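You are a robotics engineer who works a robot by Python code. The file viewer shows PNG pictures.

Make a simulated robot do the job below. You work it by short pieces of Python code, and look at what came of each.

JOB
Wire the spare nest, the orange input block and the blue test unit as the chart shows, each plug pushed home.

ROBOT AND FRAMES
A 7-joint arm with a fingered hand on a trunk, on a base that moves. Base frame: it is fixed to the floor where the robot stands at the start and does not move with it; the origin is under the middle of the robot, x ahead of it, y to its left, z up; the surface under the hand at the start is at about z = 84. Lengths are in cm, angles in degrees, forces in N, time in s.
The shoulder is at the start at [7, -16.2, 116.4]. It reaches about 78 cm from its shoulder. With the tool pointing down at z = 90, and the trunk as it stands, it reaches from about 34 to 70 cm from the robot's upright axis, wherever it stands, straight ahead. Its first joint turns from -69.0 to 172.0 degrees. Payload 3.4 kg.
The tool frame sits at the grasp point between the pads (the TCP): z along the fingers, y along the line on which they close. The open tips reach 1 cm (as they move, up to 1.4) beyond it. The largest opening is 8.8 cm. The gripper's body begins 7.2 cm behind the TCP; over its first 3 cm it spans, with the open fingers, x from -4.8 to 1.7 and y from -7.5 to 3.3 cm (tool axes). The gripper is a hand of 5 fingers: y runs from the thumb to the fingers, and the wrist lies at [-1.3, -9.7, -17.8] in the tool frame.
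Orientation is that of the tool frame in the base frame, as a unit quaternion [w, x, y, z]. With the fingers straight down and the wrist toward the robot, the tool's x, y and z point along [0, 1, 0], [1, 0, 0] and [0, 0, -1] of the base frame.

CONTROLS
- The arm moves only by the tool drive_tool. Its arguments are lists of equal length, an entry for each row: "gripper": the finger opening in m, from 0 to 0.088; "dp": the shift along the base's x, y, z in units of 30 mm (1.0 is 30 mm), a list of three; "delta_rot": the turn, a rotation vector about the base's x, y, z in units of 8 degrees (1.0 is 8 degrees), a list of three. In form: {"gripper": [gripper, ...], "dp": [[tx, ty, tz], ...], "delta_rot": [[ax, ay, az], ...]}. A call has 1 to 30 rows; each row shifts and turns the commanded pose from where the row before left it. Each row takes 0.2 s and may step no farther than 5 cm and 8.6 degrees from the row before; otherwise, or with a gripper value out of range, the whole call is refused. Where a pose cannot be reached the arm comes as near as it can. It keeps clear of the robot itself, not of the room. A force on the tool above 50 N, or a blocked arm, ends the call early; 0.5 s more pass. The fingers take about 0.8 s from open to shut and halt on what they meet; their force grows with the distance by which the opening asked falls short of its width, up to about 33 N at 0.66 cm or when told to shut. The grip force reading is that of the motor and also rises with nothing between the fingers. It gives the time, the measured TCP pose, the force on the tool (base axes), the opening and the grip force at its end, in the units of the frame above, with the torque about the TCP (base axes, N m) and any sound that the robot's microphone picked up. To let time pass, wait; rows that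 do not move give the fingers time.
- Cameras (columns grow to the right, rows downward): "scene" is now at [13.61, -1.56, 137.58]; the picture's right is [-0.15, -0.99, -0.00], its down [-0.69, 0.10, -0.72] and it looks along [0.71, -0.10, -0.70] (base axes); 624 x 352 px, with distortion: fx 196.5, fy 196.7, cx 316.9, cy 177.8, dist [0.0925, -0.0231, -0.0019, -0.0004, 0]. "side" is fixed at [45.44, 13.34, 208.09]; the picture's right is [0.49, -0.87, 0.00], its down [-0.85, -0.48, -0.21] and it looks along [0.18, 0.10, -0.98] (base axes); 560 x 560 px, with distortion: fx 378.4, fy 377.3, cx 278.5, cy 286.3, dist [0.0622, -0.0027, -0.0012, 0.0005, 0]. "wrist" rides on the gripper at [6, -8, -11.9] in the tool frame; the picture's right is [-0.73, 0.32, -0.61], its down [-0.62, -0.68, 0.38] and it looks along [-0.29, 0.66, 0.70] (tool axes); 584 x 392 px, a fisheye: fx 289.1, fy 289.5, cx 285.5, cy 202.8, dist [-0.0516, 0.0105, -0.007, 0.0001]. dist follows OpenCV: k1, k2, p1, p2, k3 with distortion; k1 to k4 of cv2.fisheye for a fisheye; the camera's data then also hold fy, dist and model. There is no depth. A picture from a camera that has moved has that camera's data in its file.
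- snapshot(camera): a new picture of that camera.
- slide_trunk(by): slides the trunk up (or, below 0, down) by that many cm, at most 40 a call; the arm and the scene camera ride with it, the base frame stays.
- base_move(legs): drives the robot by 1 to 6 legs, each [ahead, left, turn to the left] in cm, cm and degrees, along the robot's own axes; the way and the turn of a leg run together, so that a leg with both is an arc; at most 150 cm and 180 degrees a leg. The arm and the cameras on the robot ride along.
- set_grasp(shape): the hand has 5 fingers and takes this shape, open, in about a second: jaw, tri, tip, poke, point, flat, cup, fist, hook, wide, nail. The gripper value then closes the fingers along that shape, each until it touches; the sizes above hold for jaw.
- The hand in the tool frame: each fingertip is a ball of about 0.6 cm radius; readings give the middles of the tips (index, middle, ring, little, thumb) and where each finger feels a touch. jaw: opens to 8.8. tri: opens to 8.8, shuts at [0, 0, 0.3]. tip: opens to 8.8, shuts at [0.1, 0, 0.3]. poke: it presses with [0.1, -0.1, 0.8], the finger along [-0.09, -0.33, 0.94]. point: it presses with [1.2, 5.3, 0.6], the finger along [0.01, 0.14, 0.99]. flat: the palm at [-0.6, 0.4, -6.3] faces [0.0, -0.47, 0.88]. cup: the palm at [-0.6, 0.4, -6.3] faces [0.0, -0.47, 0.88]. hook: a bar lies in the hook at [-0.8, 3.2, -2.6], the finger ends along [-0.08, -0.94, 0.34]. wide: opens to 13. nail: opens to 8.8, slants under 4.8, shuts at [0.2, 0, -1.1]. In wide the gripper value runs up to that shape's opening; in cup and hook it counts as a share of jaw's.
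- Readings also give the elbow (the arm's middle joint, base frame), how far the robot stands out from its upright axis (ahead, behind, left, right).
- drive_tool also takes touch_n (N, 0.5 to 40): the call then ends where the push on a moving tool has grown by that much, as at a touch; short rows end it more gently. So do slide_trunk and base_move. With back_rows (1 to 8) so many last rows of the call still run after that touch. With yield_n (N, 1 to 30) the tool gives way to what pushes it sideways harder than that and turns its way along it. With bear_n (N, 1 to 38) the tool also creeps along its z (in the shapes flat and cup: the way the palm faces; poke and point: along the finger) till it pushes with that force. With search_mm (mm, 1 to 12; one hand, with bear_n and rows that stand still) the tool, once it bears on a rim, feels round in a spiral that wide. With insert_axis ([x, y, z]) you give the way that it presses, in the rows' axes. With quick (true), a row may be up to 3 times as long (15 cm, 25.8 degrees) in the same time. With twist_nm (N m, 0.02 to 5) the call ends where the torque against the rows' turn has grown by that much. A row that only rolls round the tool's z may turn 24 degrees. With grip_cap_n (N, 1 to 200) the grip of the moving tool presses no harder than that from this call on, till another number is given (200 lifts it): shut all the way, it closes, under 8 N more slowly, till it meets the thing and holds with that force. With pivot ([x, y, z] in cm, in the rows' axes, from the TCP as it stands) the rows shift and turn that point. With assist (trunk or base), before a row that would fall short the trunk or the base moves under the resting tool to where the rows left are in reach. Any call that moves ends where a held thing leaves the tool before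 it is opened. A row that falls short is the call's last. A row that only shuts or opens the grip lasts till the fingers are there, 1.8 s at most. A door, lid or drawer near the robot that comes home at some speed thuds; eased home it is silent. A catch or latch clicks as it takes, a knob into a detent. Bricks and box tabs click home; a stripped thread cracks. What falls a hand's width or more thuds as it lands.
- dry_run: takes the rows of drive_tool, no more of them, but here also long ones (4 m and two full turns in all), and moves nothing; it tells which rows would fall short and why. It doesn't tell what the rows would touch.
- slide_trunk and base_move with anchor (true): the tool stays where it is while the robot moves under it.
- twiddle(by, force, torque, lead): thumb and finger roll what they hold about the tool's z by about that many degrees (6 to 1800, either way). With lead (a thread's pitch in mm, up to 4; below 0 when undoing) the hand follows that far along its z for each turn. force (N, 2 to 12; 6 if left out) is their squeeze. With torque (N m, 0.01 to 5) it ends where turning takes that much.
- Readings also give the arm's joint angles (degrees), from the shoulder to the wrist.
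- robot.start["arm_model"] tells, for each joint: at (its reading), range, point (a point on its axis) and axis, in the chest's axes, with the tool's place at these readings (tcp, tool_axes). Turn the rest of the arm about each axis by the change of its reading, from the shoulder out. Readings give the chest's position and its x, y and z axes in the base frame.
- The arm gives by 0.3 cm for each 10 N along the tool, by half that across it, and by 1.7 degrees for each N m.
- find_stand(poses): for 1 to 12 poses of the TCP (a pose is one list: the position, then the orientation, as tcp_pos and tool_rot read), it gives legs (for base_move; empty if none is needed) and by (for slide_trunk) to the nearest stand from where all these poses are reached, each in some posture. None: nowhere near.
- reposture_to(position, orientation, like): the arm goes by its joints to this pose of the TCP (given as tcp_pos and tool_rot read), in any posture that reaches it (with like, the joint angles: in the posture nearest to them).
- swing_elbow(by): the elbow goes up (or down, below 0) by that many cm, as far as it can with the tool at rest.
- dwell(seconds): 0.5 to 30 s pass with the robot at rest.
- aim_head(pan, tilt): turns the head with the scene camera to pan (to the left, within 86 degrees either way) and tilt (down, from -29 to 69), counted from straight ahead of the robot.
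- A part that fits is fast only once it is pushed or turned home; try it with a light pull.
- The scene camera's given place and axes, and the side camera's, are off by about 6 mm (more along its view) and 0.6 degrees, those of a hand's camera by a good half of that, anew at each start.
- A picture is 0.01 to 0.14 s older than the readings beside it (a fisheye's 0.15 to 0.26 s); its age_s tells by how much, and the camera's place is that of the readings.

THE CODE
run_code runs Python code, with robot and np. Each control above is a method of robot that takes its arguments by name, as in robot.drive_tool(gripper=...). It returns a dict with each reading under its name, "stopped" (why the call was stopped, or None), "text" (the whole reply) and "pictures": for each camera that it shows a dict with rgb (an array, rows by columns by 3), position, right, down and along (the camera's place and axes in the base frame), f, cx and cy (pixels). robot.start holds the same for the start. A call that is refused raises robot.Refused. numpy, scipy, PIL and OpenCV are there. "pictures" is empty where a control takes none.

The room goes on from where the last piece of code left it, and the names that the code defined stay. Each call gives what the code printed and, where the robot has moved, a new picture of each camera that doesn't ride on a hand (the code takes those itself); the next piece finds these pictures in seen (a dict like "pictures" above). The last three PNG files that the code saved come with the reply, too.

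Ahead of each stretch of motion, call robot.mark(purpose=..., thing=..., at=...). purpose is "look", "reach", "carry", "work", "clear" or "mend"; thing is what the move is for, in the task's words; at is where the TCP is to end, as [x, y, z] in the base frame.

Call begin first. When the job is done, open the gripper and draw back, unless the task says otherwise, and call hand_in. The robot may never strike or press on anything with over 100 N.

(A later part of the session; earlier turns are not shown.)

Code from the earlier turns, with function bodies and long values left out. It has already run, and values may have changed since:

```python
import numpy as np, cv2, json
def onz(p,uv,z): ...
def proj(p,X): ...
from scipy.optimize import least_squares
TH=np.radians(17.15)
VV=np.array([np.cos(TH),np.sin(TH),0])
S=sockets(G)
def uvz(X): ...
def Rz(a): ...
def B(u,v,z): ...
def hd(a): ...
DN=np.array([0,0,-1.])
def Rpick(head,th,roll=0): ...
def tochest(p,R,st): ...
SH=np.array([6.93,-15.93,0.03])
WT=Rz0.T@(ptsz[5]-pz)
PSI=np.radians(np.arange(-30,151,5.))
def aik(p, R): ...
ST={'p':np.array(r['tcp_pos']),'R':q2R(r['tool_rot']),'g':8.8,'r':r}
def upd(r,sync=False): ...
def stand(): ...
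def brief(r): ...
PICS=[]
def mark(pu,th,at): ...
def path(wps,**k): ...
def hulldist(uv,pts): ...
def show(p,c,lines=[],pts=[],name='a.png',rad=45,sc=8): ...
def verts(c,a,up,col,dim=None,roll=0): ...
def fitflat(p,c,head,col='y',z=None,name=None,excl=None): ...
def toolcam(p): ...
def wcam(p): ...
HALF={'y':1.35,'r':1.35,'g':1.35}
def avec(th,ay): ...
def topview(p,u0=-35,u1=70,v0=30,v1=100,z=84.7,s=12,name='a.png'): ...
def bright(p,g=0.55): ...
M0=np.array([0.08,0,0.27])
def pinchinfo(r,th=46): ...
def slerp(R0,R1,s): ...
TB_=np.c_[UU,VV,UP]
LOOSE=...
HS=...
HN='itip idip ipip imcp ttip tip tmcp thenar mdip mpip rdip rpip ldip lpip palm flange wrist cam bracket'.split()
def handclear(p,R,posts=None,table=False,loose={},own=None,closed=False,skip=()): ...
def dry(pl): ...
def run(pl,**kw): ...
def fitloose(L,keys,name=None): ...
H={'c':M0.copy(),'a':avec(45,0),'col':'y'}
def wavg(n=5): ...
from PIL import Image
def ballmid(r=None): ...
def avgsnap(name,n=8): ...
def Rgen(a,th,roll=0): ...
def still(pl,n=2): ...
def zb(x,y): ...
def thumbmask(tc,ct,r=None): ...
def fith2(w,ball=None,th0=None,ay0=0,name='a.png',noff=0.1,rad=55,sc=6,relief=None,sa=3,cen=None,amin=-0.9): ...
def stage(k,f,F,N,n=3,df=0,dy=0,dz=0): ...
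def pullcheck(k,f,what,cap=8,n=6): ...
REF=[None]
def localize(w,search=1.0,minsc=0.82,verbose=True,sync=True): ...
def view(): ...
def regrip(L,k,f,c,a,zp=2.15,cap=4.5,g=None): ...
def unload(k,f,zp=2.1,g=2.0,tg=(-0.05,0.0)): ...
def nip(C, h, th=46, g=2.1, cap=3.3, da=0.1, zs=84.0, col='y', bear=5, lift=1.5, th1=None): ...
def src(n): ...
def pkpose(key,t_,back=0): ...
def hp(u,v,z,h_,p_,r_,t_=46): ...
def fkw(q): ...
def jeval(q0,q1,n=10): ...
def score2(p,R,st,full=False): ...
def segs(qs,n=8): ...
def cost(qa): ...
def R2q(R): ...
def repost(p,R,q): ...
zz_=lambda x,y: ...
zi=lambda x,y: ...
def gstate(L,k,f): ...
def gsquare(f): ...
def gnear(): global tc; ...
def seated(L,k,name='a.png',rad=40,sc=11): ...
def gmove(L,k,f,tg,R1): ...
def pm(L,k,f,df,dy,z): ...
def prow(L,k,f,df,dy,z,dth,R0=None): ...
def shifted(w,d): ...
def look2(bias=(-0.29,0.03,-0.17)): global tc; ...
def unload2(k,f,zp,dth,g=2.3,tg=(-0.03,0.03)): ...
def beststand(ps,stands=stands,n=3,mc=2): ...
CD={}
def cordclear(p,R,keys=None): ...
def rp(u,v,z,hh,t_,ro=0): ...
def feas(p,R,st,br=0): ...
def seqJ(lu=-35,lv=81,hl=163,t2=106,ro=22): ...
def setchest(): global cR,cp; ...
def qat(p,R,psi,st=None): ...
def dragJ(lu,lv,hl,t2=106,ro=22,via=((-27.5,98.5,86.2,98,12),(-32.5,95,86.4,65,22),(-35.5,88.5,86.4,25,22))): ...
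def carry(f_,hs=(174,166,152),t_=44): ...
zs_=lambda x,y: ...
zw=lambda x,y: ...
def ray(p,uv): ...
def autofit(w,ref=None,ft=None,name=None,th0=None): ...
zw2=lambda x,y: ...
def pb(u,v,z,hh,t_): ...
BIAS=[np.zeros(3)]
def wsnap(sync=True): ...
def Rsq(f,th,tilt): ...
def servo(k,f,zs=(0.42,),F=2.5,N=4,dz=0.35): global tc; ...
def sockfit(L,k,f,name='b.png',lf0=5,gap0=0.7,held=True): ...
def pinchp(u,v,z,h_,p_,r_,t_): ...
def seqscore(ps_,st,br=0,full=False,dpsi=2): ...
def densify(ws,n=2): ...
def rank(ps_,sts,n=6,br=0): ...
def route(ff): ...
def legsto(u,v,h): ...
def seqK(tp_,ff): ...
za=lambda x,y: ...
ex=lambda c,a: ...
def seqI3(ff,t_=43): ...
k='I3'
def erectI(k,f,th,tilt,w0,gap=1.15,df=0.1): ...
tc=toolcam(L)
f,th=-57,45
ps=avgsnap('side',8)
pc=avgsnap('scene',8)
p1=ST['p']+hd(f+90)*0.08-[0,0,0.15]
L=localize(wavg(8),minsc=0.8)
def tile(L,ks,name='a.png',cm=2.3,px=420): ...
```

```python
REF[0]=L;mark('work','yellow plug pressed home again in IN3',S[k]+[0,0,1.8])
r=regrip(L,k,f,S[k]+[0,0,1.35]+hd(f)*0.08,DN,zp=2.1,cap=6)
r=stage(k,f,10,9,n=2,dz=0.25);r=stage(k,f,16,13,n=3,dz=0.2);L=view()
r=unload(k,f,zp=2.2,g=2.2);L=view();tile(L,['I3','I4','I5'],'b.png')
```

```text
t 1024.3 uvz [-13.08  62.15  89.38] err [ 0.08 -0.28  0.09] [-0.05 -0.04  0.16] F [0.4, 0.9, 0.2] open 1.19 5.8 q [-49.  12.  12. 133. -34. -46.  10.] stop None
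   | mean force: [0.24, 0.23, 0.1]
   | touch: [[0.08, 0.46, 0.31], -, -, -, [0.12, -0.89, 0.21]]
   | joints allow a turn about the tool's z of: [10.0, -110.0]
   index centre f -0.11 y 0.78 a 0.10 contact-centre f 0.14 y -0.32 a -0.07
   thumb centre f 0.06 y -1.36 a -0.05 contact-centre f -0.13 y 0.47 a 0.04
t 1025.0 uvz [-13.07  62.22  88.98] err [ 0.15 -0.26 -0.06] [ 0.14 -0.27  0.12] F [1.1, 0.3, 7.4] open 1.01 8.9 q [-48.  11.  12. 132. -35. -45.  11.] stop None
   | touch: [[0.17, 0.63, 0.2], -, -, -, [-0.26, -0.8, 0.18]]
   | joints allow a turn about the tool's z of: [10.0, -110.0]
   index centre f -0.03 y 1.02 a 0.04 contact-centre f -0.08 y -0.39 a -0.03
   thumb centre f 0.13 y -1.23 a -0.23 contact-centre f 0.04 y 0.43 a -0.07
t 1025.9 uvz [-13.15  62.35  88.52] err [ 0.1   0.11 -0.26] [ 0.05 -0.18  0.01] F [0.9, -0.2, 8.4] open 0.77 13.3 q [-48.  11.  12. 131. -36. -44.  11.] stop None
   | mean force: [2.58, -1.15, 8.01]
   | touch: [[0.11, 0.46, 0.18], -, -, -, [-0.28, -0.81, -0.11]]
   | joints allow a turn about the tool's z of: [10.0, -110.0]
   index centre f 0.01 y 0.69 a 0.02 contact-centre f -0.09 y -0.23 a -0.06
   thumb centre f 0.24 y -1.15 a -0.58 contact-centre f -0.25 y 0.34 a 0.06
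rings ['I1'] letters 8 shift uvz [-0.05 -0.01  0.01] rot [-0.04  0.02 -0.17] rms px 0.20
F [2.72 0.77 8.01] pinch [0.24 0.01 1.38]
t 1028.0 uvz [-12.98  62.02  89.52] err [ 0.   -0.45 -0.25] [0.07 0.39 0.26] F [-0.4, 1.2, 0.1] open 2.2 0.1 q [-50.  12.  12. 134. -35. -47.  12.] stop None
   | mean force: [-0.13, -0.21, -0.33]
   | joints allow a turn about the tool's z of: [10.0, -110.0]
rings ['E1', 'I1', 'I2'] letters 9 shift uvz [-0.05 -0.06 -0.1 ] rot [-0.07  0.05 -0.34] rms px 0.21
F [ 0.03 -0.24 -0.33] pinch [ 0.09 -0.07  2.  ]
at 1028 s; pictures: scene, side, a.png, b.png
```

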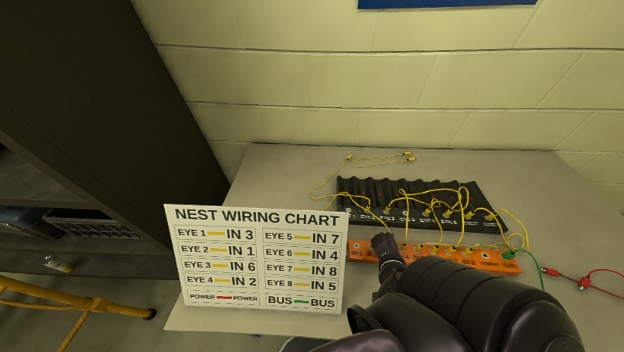

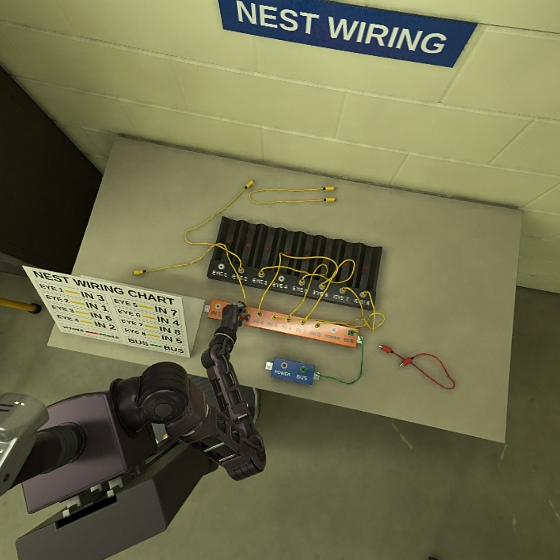

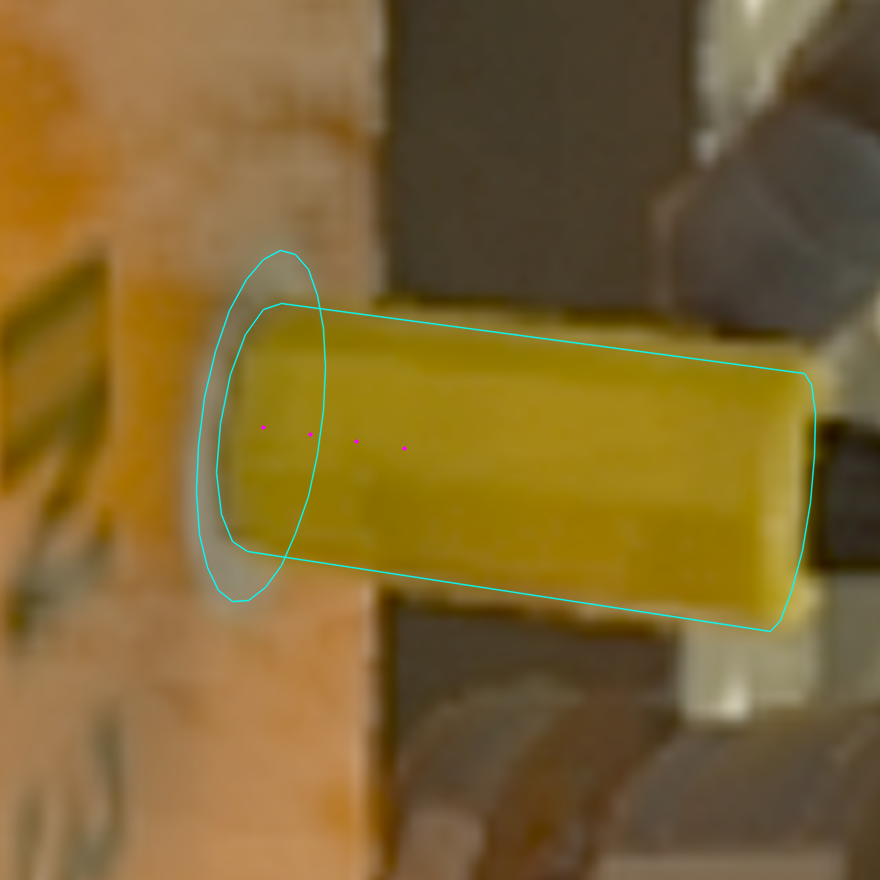

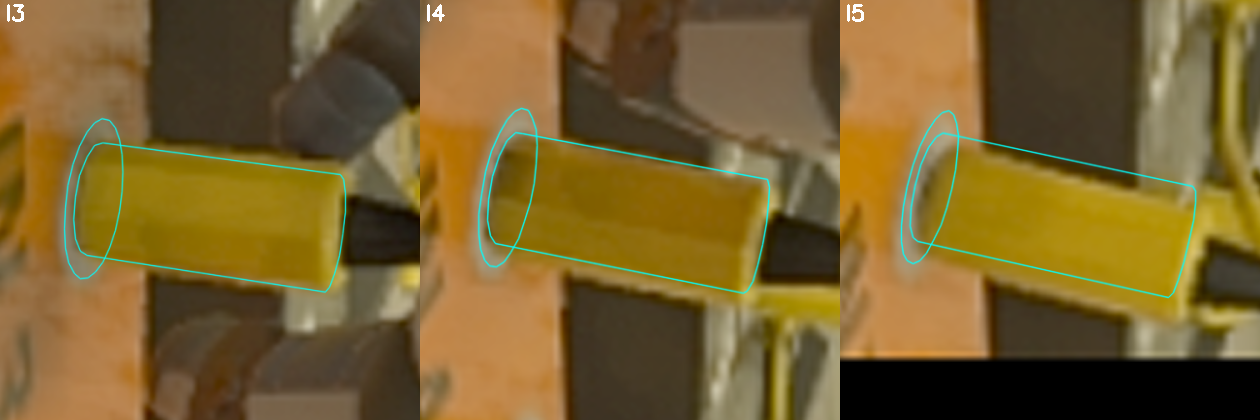

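```python
idx=[i for i,q in enumerate(PICS) if q.get('name')=='wrist' and np.linalg.norm(uvz(np.array(q['tcp']))-[-21.54,73.73,96.54])<0.05];print(len(PICS),idx[:2])
w=wcam(PICS[idx[0]]);px=lambda x,y:np.array([x,y])/2-0.25
for nm,xy in (('g1 tip',(407,398)),('g1 root',(200,378)),('g2 tip',(490,208)),('g2 root',(333,208)),('base near',(384,516)),('base far',(520,175)),('face foot',(142,465))): print(nm,uvz(onz(w,px(*xy),84.3)[0]))
u1=uvz(onz(w,px(407,398),84.3)[0])[0]
print('g1 apex',least_squares(lambda x:proj(w,B(u1,x[0],x[1]))[0]-px(240,90),[55,100]).x,'face edge top of picture',least_squares(lambda x:proj(w,B(-27.8,x[0],x[1]))[0]-px(135,15),[55,100]).x)
LOOSE.pop('K2',None);LOOSE['K1']=(-51.3,68.2,108);ps=avgsnap('side',8);fitloose(ps,['K1','J1'])
print('top corner',least_squares(lambda x:np.r_[proj(ps,B(*x))[0]-[199,302],proj(pc,B(*x))[0]-[350,212]],[-28,59,110]).x)
```

```text
2042 [1907, 1908]
g1 tip [-36.05  62.55  84.3 ]
g1 root [-35.98  45.3   84.3 ]
g2 tip [-61.18  62.32  84.3 ]
g2 root [-61.28  45.39  84.3 ]
base near [-27.56  63.76  84.3 ]
base far [-69.28  63.72  84.3 ]
face foot [-27.63  44.82  84.3 ]
g1 apex [ 56.58 104.42] face edge top of picture [ 58.85 110.13]
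K1 [-51.39  68.36  84.63] 113.6 0.36
J1 [-22.08 107.02  84.63] -33.4 0.33
top corner [-25.56  61.24 105.56]
at 1028 s; pictures: none, as the robot has not moved
```

```python
from scipy.spatial import cKDTree
pts=[[u,44.8+0.55*t,84+t] for u in np.arange(-69.3,-27.5,0.5) for t in np.arange(0,26.3,0.5)]
for u in (-36,-61.2):
    for a_ in np.linspace(0,1,40):
        for b_ in np.linspace(0,1-a_,max(2,int(40*(1-a_)))): pts.append([u,*(np.array([45.3,84.3])*(1-a_-b_)+np.array([62.5,84.3])*a_+np.array([56.6,104.4])*b_)])
KT=cKDTree(np.array(pts))
def chart2(X): return KT.query(np.atleast_2d(X))[0]
def handchart(p,R): d=chart2((p+HS[:,:3]@R.T)@TB_)-HS[:,3];return round(float(d.min()),1),HN[d.argmin()]
def armchart(p,R,st,psi):
    o=aik(*tochest(p,R,st));i=np.abs(np.degrees(PSI)-psi).argmin();Rb=Rz(st[2]+np.degrees(TH));o0=B(st[0],st[1],st[3]);P_=[(o0+Rb@x)@TB_ for x in (SH,o[2][i],o[3])];t=np.linspace(0,1,14)[:,None]
    return round(float(chart2(P_[0]*(1-t)+P_[1]*t).min()-6.5),1),round(float(chart2(P_[1]*(1-t)+P_[2]*t).min()-5),1),P_[1].round().tolist()
LOOSE['K1']=(-51.39,68.36,113.6);LOOSE['J1']=(-22.08,107.02,-33.4)
for t_ in (45,52):
    p,R=pkpose('K1',t_);print(t_,handchart(p,R),uvz(p+R@WT).round(1))
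    for s_ in (stand(),(-25,28,35,124),(-22,32,30,122),(-15,33,30,122)):
        fe=feas(p,R,s_);print('  ',np.round(s_),[(a_,armchart(p,R,s_,a_)) for a_,_ in fe[1::5]])
```

```text
45 (1.4, 'wrist') [-35.   65.   96.5]
   [-31.  23.  34. 128.] [(-25, (5.3, -4.1, [-30.0, 39.0, 99.0])), (29, (6.9, -0.6, [-15.0, 48.0, 100.0])), (55, (8.7, 0.9, [-12.0, 54.0, 103.0])), (80, (8.0, 0.9, [-12.0, 60.0, 109.0])), (105, (6.7, 0.9, [-15.0, 65.0, 114.0]))]
   [-25  28  35 124] [(55, (10.0, 0.9, [-9.0, 60.0, 99.0])), (80, (9.2, 0.9, [-10.0, 66.0, 105.0])), (105, (7.9, 0.9, [-14.0, 71.0, 111.0]))]
   [-22  32  30 122] [(70, (11.1, 0.9, [-9.0, 67.0, 100.0])), (95, (10.0, 0.9, [-12.0, 73.0, 106.0])), (119, (8.5, 0.9, [-17.0, 75.0, 113.0]))]
   [-15  33  30 122] [(70, (13.9, 0.9, [-9.0, 68.0, 100.0])), (95, (12.6, 0.9, [-12.0, 73.0, 106.0])), (119, (10.8, 0.9, [-16.0, 74.0, 113.0]))]
52 (1.2, 'wrist') [-36.4  64.4  98.1]
   [-31.  23.  34. 128.] [(-25, (5.9, -4.7, [-30.0, 39.0, 99.0])), (25, (5.8, -2.2, [-17.0, 47.0, 99.0])), (50, (8.1, 0.1, [-13.0, 53.0, 103.0])), (75, (7.8, 0.7, [-12.0, 59.0, 108.0])), (100, (6.7, 0.7, [-15.0, 65.0, 114.0]))]
   [-25  28  35 124] [(55, (9.3, 0.7, [-10.0, 61.0, 99.0])), (80, (8.5, 0.7, [-11.0, 67.0, 105.0])), (105, (7.5, 0.7, [-15.0, 71.0, 112.0]))]
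   [-22  32  30 122] [(70, (10.3, 0.7, [-10.0, 68.0, 100.0])), (95, (9.3, 0.7, [-13.0, 73.0, 107.0])), (119, (8.2, 0.7, [-19.0, 75.0, 114.0]))]
   [-15  33  30 122] [(65, (13.1, 0.7, [-10.0, 67.0, 99.0])), (90, (12.1, 0.7, [-12.0, 72.0, 106.0])), (115, (10.6, 0.7, [-16.0, 74.0, 112.0]))]
at 1028 s; pictures: none, as the robot has not moved
```

```python
CD['K']=np.array([[-13.3,62.15,91.3,0],[-13.1,64,93.5,0],[-13.8,67.5,93.3,0],[-16.5,71.5,91.5,0],[-20.5,76,89.5,0],[-23.5,80,89.5,0]])
CD['J']=np.array([[-17.8,75.2,91.5,0],[-18.2,77,93,0],[-20,79,92.5,0],[-24,80.5,90.5,0],[-28,81.5,89,0],[-33,81.7,87,0],[-37,81.5,85.5,0]])
th=45;h=123;C=B(-51.39,68.36,84.63);Rh=Rpick(h,th);ph=C-Rh@M0-Rh@np.array([0,0.3,3.5]);g=2.2
print(handchart(C-Rh@M0,Rh),[(a_,armchart(C-Rh@M0,Rh,stand(),a_)[:2]) for a_,_ in feas(C-Rh@M0,Rh,stand())[8::3]])
wps=[hp(-17.8,62,94.5,132,48,0,45)+(g,),hp(-22,68,97,140,12,0,46)+(g,),hp(-36,72.5,94,136,0,0,46)+(g,),(ph+B(1,1,0)+[0,0,1],Rpick(126,th),g),(ph,Rh,g)]
R0=ST['R'];pl=still(path([(ST['p']-hd(f)*2.2+[0,0,2.0],R0,g)]+wps,blend=2,w=8))
print(len(pl),dry(pl),min(handchart(p,R) for p,R,_ in pl),[(i,cordclear(p,R)) for i,(p,R,_) in enumerate(pl) if cordclear(p,R)],min(handclear(p,R)for p,R,_ in pl[2:-8]))
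m,o=seqscore([(p,R) for p,R,_ in pl],stand(),full=True,dpsi=1);print(m,[a_ for a_,_ in o]);print([armchart(p,R,stand(),45)[:2] for p,R,_ in pl[::2]]);print([armchart(p,R,stand(),70)[:2] for p,R,_ in pl[::2]],ST['r']['elbow'])
```

```text
(4.0, 'wrist') [(10, (3.1, -2.4)), (25, (5.1, -0.1)), (40, (7.1, 1.6)), (55, (8.0, 2.9)), (70, (8.0, 3.5)), (85, (7.4, 3.5)), (100, (6.9, 3.5)), (119, (6.5, 3.5)), (135, (6.5, 3.5))]
dry: would fall short: row 4, 5, 6, 7 (row 4: joint 4 at its end (1 is at the shoulder); short by 0.6 cm and 4.0 degrees; another posture of the arm reaches the last pose; with assist the robot looks for a place from which the rows are in reach)
23 False (5.7, 'cam') [] (2.0, 'ttip/11')
-1.8014789012733523 [45, 45, 45, 45, 45, 45, 45, 45, 45, 45, 45, 45, 45, 45, 45, 45, 45, 45, 45, 45, 45, 45, 45]
[(22.4, 7.6), (22.4, 8.5), (22.4, 10.2), (22.2, 11.9), (21.8, 13.4), (20.7, 16.1), (18.9, 15.8), (15.9, 12.5), (13.0, 8.8), (10.1, 5.1), (9.2, 3.2), (9.2, 3.2)]
[(22.1, 7.6), (22.2, 8.5), (22.4, 10.2), (22.4, 11.9), (22.3, 13.4), (21.8, 16.1), (20.4, 16.2), (17.6, 13.4), (14.5, 9.8), (11.2, 6.3), (9.9, 4.6), (9.9, 4.6)] [22.16, 10.54, 106.7]
at 1028 s; pictures: scene, side
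```

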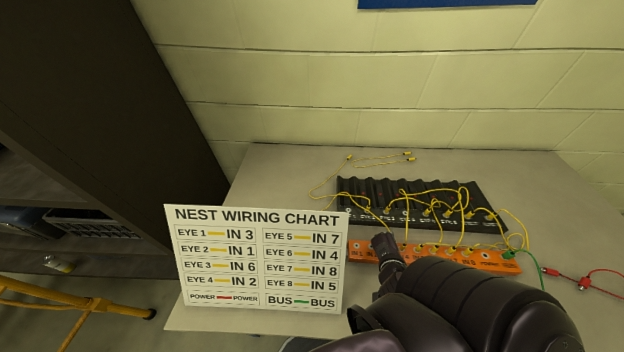

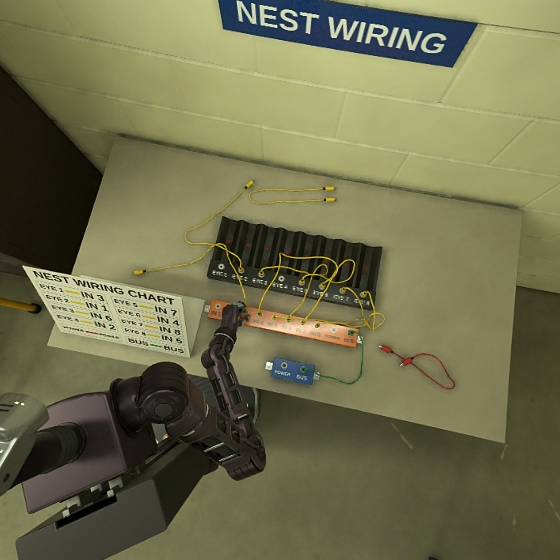

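```python
w1=[(ST['p']-hd(f)*1.9+[0,0,1.2],slerp(R0,hp(0,0,0,135,48,0,45)[1],0.15),g),hp(-17.5,62.5,92,138,48,0,45)+(g,),hp(-21.5,66.5,95.5,142,14,0,46)+(g,),hp(-33,71.5,94.5,138,0,0,46)+(g,)]
pl=path(w1,blend=1.5,w=8)
print(len(pl),min(handchart(p,R) for p,R,_ in pl),[(i,cordclear(p,R)) for i,(p,R,_) in enumerate(pl) if cordclear(p,R)],[handclear(p,R)[0] for p,R,_ in pl]);assert dry(pl)
mark('clear','plug in socket IN3',pl[3][0]);run(pl[:3]);mark('reach','yellow plug',ph);r=run(pl[3:])
o=aik(*tochest(ST['p'],ST['R'],stand()));i=np.abs(o[0]-np.array(r['joint angles'])).sum(1).argmin();print('psi',np.degrees(PSI[i]),uvz(np.array(r['elbow'])))
```

```text
16 (6.3, 'cam') [] [0.9, 1.3, 1.3, 1.3, 1.4, 1.6, 2.0, 2.9, 4.2, 5.5, 7.0, 6.8, 6.4, 7.1, 7.0, 7.1]
t 1029.1 uvz [-15.08  61.09  91.15] err [-0.08 -0.38  0.39] [ 0.02 -0.06  0.23] F [-0.2, 0.8, -0.8] open 2.2 0.1 q [-53.  24.  14. 142. -13. -54.  10.] stop None
   | joints allow a turn about the tool's z of: [20.0, -130.0]
t 1032.8 uvz [-32.58  71.59  94.96] err [-0.01 -0.27  0.32] [ 0.3  -0.4  -0.11] F [0.3, -0.2, -0.9] open 2.2 0.1 q [ -2.  56.  -7.  96. 105. -54. -10.] stop None
   | joints allow a turn about the tool's z of: [150.0, -50.0]
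psi 59.99999999999999 [ -0.67  53.8  110.86]
at 1033 s; pictures: scene, side
```

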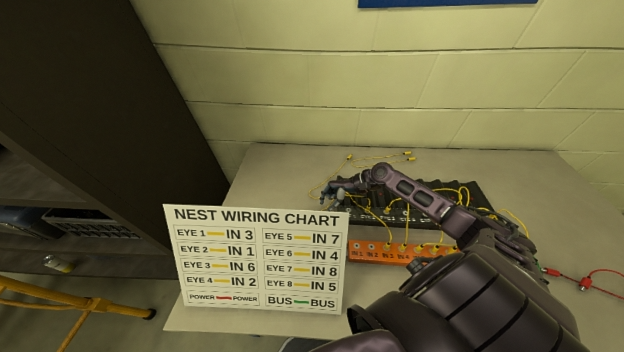

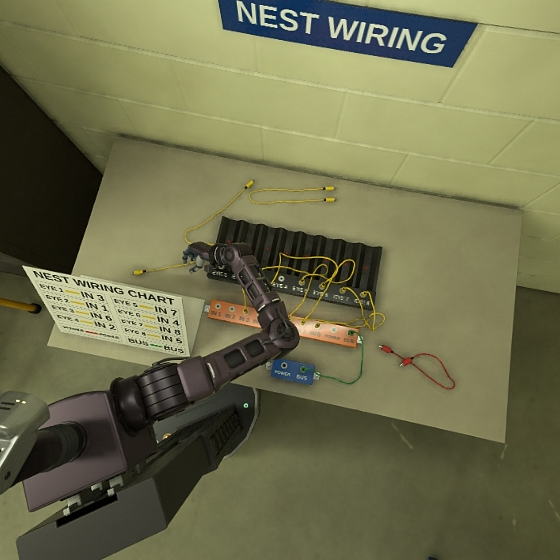

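```python
pl=still(path([(ph+B(1.5,1.2,0)+[0,0,1.2],Rpick(126,th),g),(ph,Rh,g)],blend=2));assert dry(pl)
r=run(pl);REF[0]=None;BIAS[0]=B(-0.2,0.05,0)+[0,0,-0.1]
L=localize(wavg(4));C_,h_,e=fitflat(L,C,113.6,'y',name='a.png');print(uvz(C_),h_,e)
Image.fromarray(cv2.resize(L['rgb'],None,fx=2,fy=2,interpolation=cv2.INTER_CUBIC)).save('c.png')
o=aik(*tochest(ST['p'],ST['R'],stand()));i=np.abs(o[0]-np.array(r['joint angles'])).sum(1).argmin();print('psi',np.degrees(PSI[i]),uvz(np.array(r['elbow'])))
import dis;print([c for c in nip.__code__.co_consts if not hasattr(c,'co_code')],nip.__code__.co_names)
```

```text
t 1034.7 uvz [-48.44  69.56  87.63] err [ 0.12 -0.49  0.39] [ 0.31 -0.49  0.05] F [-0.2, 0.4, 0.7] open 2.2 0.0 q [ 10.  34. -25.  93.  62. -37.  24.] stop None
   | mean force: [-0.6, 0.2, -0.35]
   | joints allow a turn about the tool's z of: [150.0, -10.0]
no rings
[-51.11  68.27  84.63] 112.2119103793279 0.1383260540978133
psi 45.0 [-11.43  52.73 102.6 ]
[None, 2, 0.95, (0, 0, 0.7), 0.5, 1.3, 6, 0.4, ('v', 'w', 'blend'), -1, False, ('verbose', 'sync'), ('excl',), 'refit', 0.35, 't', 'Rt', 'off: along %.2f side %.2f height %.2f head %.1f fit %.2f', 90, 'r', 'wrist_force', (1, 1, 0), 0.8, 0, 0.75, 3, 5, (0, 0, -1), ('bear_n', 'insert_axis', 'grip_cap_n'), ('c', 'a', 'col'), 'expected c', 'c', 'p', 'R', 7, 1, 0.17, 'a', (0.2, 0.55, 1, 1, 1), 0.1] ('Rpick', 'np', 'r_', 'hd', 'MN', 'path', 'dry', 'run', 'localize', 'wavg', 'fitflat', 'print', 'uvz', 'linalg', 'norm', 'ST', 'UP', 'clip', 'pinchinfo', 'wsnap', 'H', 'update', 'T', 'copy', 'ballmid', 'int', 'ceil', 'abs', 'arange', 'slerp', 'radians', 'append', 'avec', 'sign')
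at 1035 s; pictures: scene, side, a.png, c.png
```

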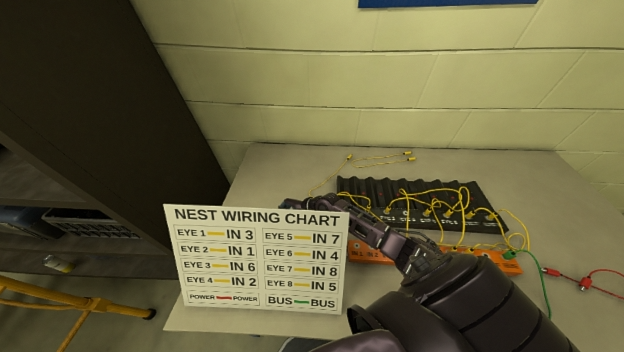

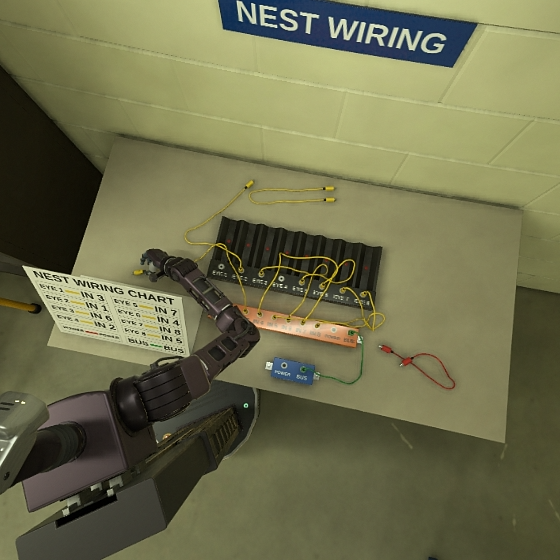

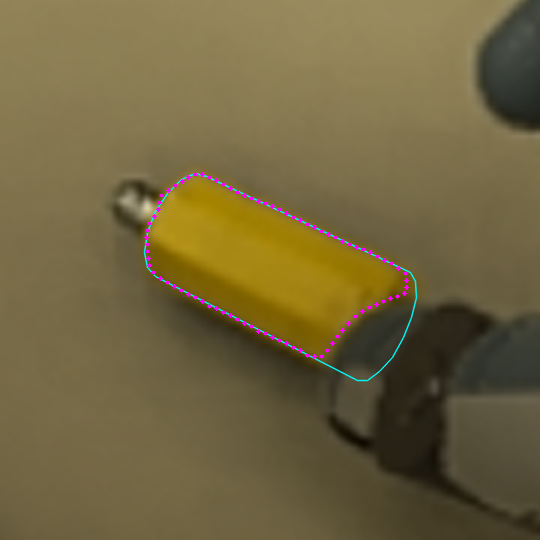

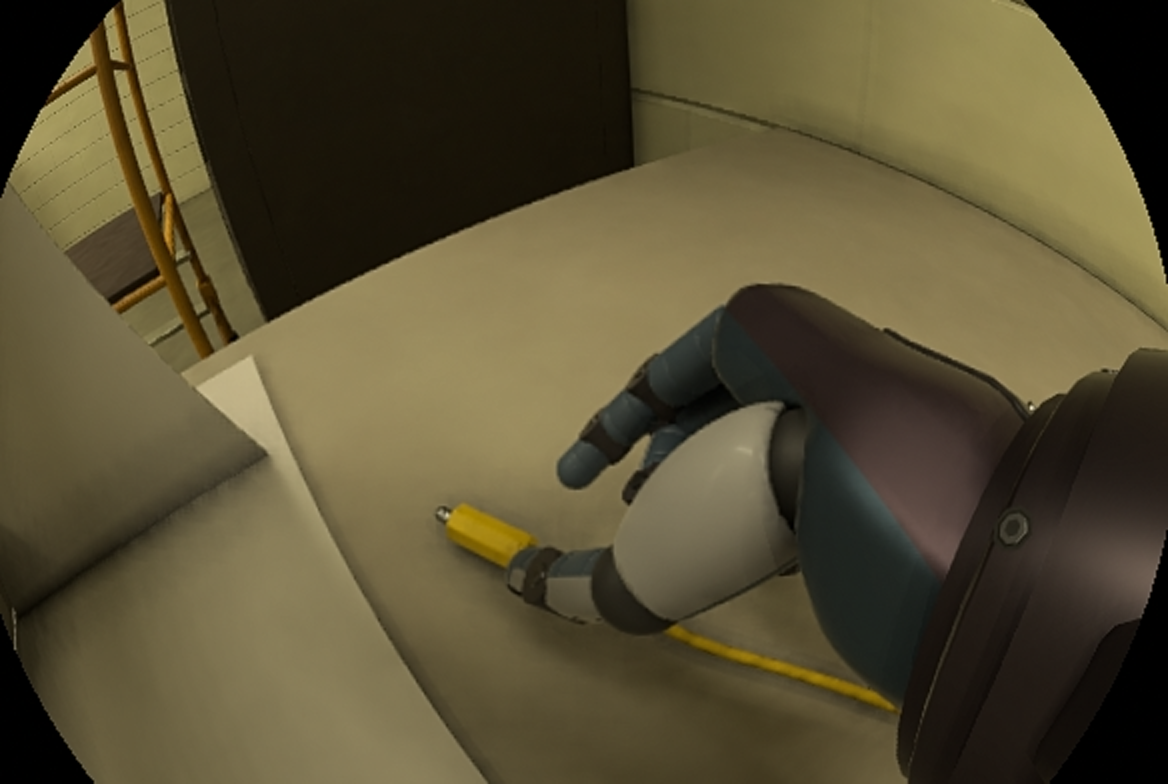

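```python
r=robot.swing_elbow(by=9);upd(r,True);brief(r)
def nipm(C,hp_,hh,th,g=2.2,cap=4.0,da=0.22,col='y',bear=4,roll=0,lift=0.6):
    # pinch a lying plug (heading hp_) with the hand at heading hh
    global L,tc
    R=Rgen(hd(hh),th,roll);mc=np.array([0.06,-0.08,0.3]);L=localize(wsnap(),verbose=False)
    pp=C-hd(hp_)*da-R@mc
    r=run(still(path([(pp-R@np.array([0,0,0.5])+[0,0,0.85],R,g)],v=1.6),1))
    L=localize(wavg(2),verbose=False);tc=toolcam(L);C2,h2,e=fitflat(L,C,hp_,col,excl=lambda ct:thumbmask(tc,ct));print('refit',uvz(C2-C),h2,e)
    if np.linalg.norm(C2-C)<0.45: C=C2
    pp=C-hd(hp_)*da-R@mc
    r=run([(pp+[0,0,0.45],R,g),(pp+[0,0,0.1],R,g),(pp+[0,0,0.1],R,g)],touch_n=3)
    L=localize(wsnap(),verbose=False);d=L['t']+L['Rt']@mc-(C-hd(hp_)*da);print('rel',uvz(d));d[2]=0;p1=ST['p']-d
    r=run([(p1,R,g)]+[(p1,R,0)]*3,bear_n=bear,insert_axis=[0,0,-1],grip_cap_n=cap);pinchinfo(r,th)
    if lift: r=run([(ST['p']+[0,0,lift],ST['R'],0)]*3,grip_cap_n=cap);pinchinfo(r,th)
    L=localize(wavg(3),verbose=False);tc=toolcam(L);show(bright(tc,0.75),M0+avec(46,0)*1.2,[],[],'b.png',rad=55,sc=8);return r
C,h=C_,h_;mark('reach','yellow plug',C)
print(handchart(C-Rpick(121,45)@M0,Rpick(121,45)))
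r=nipm(C,h,121,45)
```

```text
t 1036.2 uvz [-48.46  69.58  87.64] err [0. 0. 0.] [0. 0. 0.] F [0.3, 1.1, 0.8] open 2.2 0.0 q [ 36.  51. -73.  93.  46. -11.  68.] stop None
(3.5, 'wrist')
no rings
t 1037.2 uvz [-50.17  68.53  86.16] err [-0.12 -0.3   0.16] [ 0.    0.33 -0.07] F [-0.1, 0.5, 1.0] open 2.2 0.0 q [ 30.  46. -65.  91.  39. -15.  70.] stop None
   | joints allow a turn about the tool's z of: [150.0, -90.0]
no rings
refit [-0.   -0.19  0.  ] 111.89550436617776 0.09541504603862716
t 1038.2 uvz [-50.63  68.16  85.1 ] err [-0.17 -0.15  0.2 ] [-0.04  0.23 -0.09] F [0.2, 0.2, -0.5] open 2.2 0.1 q [ 29.  44. -65.  89.  39. -14.  70.] stop None
   | joints allow a turn about the tool's z of: [150.0, -80.0]
no rings
rel [ 0.01 -0.04  0.17]
t 1039.9 uvz [-50.58  68.33  85.  ] err [ 0.01 -0.15  0.03] [ 0.2   0.14 -0.07] F [0.1, -0.1, 3.1] open 0.83 4.1 q [ 29.  44. -66.  89.  39. -13.  70.] stop None
   | mean force: [0.33, 0.46, 4.21]
   | touch: [[-0.11, 0.96, 0.6], -, -, -, [-0.02, -0.84, 0.35]]
   | joints allow a turn about the tool's z of: [150.0, -80.0]
   index centre f 0.04 y 1.13 a 0.10 contact-centre f 0.33 y -0.17 a 0.00
   thumb centre f -0.06 y -1.18 a 0.03 contact-centre f 0.18 y 0.34 a -0.04
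t 1040.7 uvz [-50.48  68.32  85.47] err [ 0.02 -0.1  -0.13] [-0.34  0.13  0.02] F [-0.2, -0.3, -0.3] open 0.71 3.4 q [ 29.  45. -65.  90.  39. -14.  70.] stop None
   | mean force: [-0.46, -0.04, 0.33]
   | touch: [[0.07, 0.72, 0.46], -, -, -, [-0.03, -0.69, 0.31]]
   | joints allow a turn about the tool's z of: [150.0, -80.0]
   index centre f 0.04 y 1.13 a 0.10 contact-centre f 0.10 y -0.41 a 0.03
   thumb centre f 0.09 y -1.23 a -0.02 contact-centre f 0.01 y 0.54 a -0.03
no rings
at 1041 s; pictures: scene, side, b.png
```

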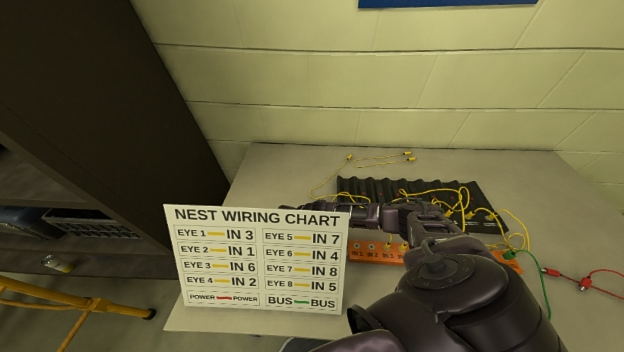

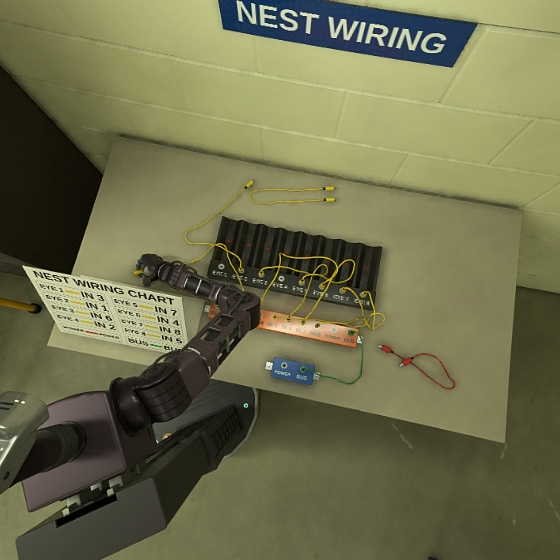

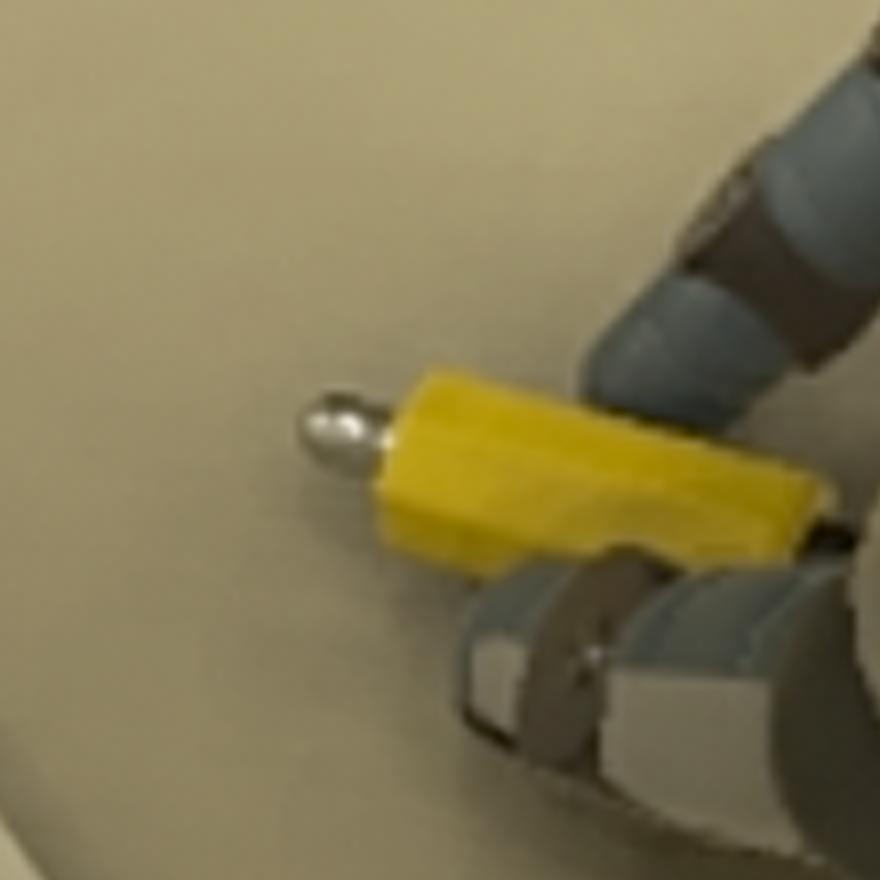

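```python
H['c']=ballmid()+avec(46,0)*0.15;H['a']=avec(46,0);x=fith2(L,ball=zb(336,431),th0=46,ay0=0,name=None,noff=0.05,sa=4);Href=(H['c'].copy(),H['a'].copy())
bm=ballmid()
wps=[pb(-48.5,68.2,85.2,138,45),pb(-42,67.5,85.2,162,46),pb(-36.5,67,85.1,174,46),pb(-33.5,67,84.9,174,45)]
pl=still(path(wps,blend=1.5,v=2.6,w=8));print(len(pl),min(handchart(p,R) for p,R,_ in pl),min(handclear(p,R,closed=True) for p,R,_ in pl),[(i,cordclear(p,R)) for i,(p,R,_) in enumerate(pl) if cordclear(p,R)])
assert dry(pl)
mark('carry','yellow plug to EYE1',pl[-1][0]);r=run(pl,grip_cap_n=4.4);pinchinfo(r,th)
L=localize(wavg(3));tc=toolcam(L);show(bright(tc,0.75),M0+avec(46,0)*1.2,[],[],'b.png',rad=55,sc=8)
Image.fromarray(cv2.resize(L['rgb'],None,fx=2,fy=2,interpolation=cv2.INTER_CUBIC)).save('c.png')
topview(avgsnap('side',5),u0=-55,u1=-5,v0=55,v1=105,z=85,s=18,name='a.png')
```

```text
in hand c [ 0.01 -0.09  0.45] theta 47.2 ay 1.7 W 1.30 cost 2.9 along 0.03
12 (3.9, 'ttip') (0.6, 'cam/7') [(9, [('J', 'wrist', 0.3)]), (10, [('J', 'wrist', 0.3)]), (11, [('J', 'wrist', 0.3)])]
t 1043.6 uvz [-33.51  67.35  84.93] err [ 0.06  0.01 -0.17] [ 0.13 -0.1   0.23] F [-0.1, 0.8, 3.6] open 0.76 3.9 q [  68.   47. -132.   60.    3.   60.   98.] stop None
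   | mean force: [-0.32, 0.38, 3.1]
   | touch: [[-0.14, 0.94, 0.52], -, -, -, [0.13, -0.73, 0.28]]
   | joints allow a turn about the tool's z of: [40.0, -10.0]
   index centre f 0.04 y 1.13 a 0.10 contact-centre f 0.29 y -0.19 a -0.08
   thumb centre f -0.00 y -1.11 a 0.03 contact-centre f -0.03 y 0.38 a 0.01
no rings
at 1044 s; pictures: scene, side, b.png, c.png, a.png
```

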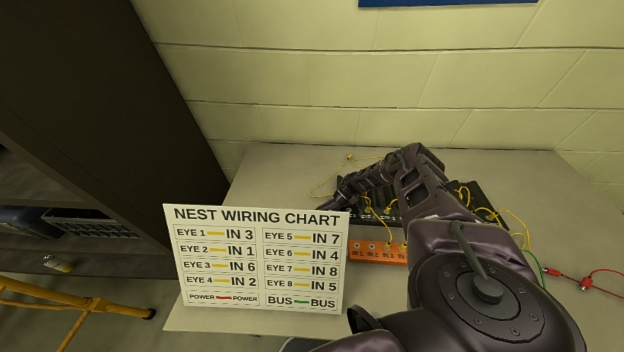

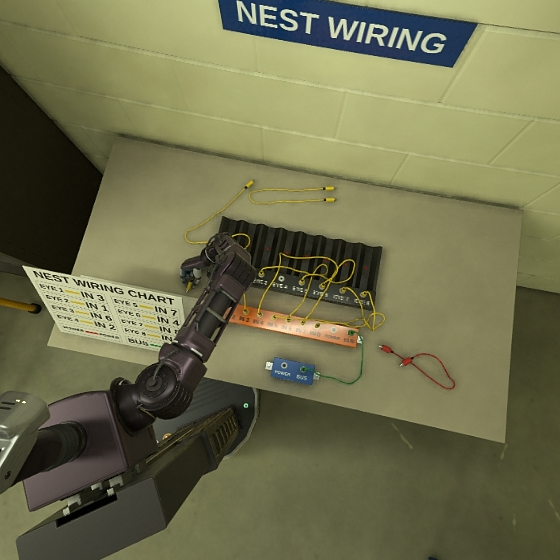

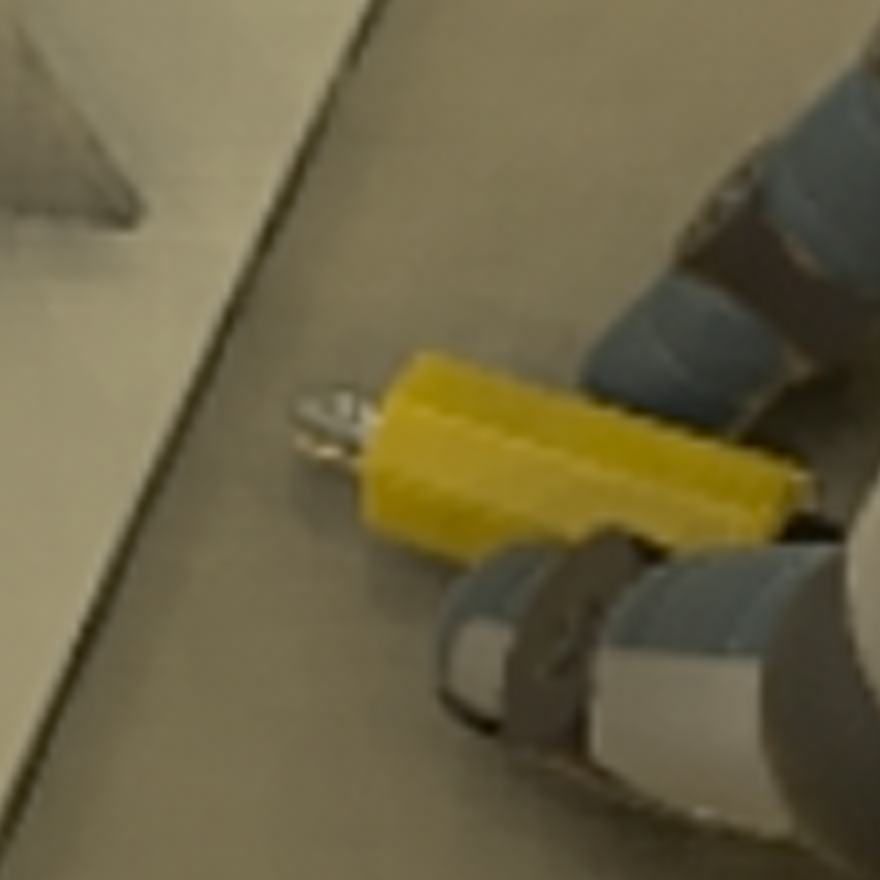

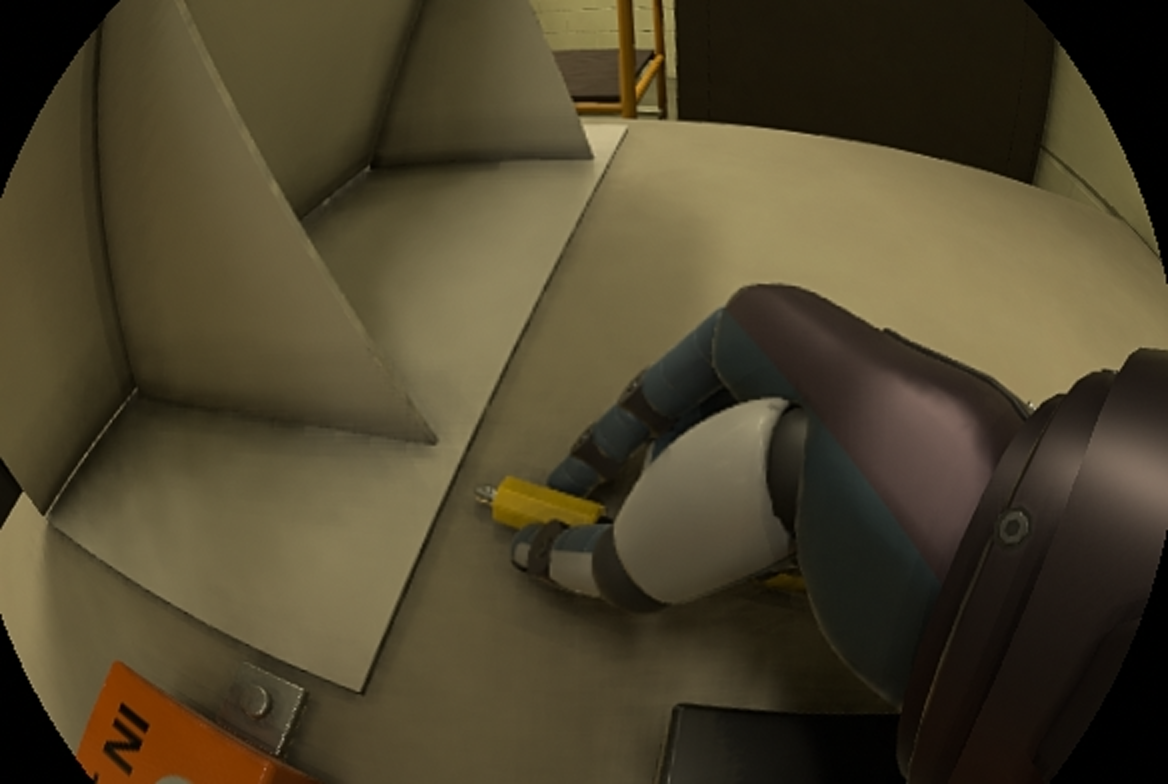

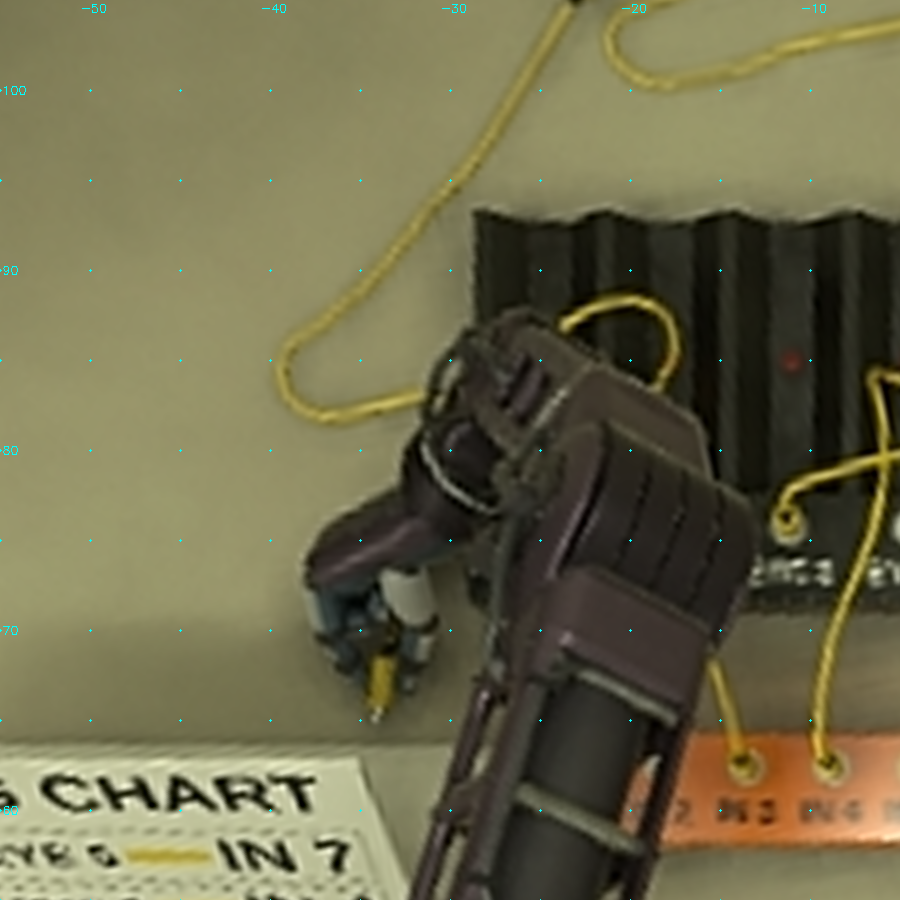

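```python
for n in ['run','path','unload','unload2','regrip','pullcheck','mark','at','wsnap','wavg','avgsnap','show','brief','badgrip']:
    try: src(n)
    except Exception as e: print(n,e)
sd=avgsnap('side',4);topview(sd,-50,45,40,116,z=85.5,s=11,name='a.png')
sc_=avgsnap('scene',4);Image.fromarray(cv2.resize(sc_['rgb'],None,fx=2,fy=2,interpolation=cv2.INTER_CUBIC)).save('b.png')
w_=wavg(3);Image.fromarray(cv2.resize(bright(w_,0.7)['rgb'],None,fx=2,fy=2,interpolation=cv2.INTER_CUBIC)).save('c.png')
```

```text
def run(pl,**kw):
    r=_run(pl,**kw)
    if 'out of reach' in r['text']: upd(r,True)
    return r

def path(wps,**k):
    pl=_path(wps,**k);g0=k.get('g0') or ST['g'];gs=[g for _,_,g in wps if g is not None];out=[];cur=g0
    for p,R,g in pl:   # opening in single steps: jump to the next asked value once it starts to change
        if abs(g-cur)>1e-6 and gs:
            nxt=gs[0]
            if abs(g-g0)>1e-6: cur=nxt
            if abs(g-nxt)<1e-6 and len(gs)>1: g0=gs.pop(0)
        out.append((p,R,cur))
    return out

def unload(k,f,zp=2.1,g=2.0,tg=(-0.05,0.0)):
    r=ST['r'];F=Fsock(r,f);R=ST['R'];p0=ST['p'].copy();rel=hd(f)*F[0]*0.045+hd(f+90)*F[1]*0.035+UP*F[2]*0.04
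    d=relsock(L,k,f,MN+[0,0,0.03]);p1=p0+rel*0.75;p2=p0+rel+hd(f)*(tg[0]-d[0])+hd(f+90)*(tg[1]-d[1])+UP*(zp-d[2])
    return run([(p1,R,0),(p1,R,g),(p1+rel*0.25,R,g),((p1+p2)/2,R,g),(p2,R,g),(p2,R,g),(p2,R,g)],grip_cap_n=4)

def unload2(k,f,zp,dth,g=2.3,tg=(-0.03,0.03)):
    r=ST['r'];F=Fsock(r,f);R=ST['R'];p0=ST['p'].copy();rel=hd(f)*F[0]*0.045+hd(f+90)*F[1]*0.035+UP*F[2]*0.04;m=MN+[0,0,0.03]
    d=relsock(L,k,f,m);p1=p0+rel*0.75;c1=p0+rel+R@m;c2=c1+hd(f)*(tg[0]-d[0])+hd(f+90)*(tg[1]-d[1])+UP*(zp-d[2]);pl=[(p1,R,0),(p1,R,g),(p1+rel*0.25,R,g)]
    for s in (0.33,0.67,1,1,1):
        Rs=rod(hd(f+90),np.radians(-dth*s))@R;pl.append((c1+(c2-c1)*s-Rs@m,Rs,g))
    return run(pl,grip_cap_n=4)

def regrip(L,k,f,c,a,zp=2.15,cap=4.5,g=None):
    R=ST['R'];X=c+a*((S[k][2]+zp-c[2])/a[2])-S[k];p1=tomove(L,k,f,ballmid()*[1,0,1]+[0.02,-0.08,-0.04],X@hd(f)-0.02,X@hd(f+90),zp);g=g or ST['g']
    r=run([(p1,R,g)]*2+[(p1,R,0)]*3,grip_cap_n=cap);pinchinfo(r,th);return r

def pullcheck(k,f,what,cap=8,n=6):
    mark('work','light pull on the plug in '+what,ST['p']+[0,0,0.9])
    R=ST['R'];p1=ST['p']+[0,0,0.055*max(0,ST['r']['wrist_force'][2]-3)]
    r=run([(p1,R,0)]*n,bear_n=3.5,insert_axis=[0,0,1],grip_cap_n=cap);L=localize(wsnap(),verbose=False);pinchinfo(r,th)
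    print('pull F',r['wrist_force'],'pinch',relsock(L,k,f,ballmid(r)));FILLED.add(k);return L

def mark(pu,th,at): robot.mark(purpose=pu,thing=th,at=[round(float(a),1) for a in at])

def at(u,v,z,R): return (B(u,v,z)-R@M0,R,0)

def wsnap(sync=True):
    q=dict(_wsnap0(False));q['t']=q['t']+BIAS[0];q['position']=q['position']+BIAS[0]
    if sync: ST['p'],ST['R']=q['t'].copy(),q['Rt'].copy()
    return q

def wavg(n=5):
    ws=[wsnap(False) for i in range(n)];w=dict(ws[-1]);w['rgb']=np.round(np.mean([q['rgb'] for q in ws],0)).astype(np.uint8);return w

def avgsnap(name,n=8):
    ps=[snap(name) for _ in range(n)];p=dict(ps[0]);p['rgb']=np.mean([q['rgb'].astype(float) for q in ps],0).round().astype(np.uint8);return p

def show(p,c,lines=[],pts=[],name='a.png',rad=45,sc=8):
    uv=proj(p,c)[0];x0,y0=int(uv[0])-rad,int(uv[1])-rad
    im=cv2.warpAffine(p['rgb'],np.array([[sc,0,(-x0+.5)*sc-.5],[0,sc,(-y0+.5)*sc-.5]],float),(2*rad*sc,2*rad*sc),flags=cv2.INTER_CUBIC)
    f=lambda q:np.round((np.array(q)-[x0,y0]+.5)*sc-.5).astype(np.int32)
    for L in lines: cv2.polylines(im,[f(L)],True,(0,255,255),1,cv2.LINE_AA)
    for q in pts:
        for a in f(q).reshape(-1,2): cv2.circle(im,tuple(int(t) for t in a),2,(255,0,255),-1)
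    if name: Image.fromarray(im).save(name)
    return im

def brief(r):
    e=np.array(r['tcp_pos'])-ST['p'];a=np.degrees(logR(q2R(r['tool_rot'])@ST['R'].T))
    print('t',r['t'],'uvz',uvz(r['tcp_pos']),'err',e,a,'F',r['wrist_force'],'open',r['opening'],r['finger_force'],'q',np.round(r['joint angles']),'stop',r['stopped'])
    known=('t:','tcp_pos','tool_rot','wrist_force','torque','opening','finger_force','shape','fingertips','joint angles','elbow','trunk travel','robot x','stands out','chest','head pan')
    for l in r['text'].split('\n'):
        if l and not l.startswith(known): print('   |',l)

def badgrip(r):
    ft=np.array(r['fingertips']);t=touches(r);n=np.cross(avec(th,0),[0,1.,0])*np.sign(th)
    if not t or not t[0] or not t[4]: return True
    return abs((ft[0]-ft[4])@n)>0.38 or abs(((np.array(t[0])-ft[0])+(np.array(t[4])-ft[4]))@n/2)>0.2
at 1044 s; pictures: a.png, b.png, c.png
```

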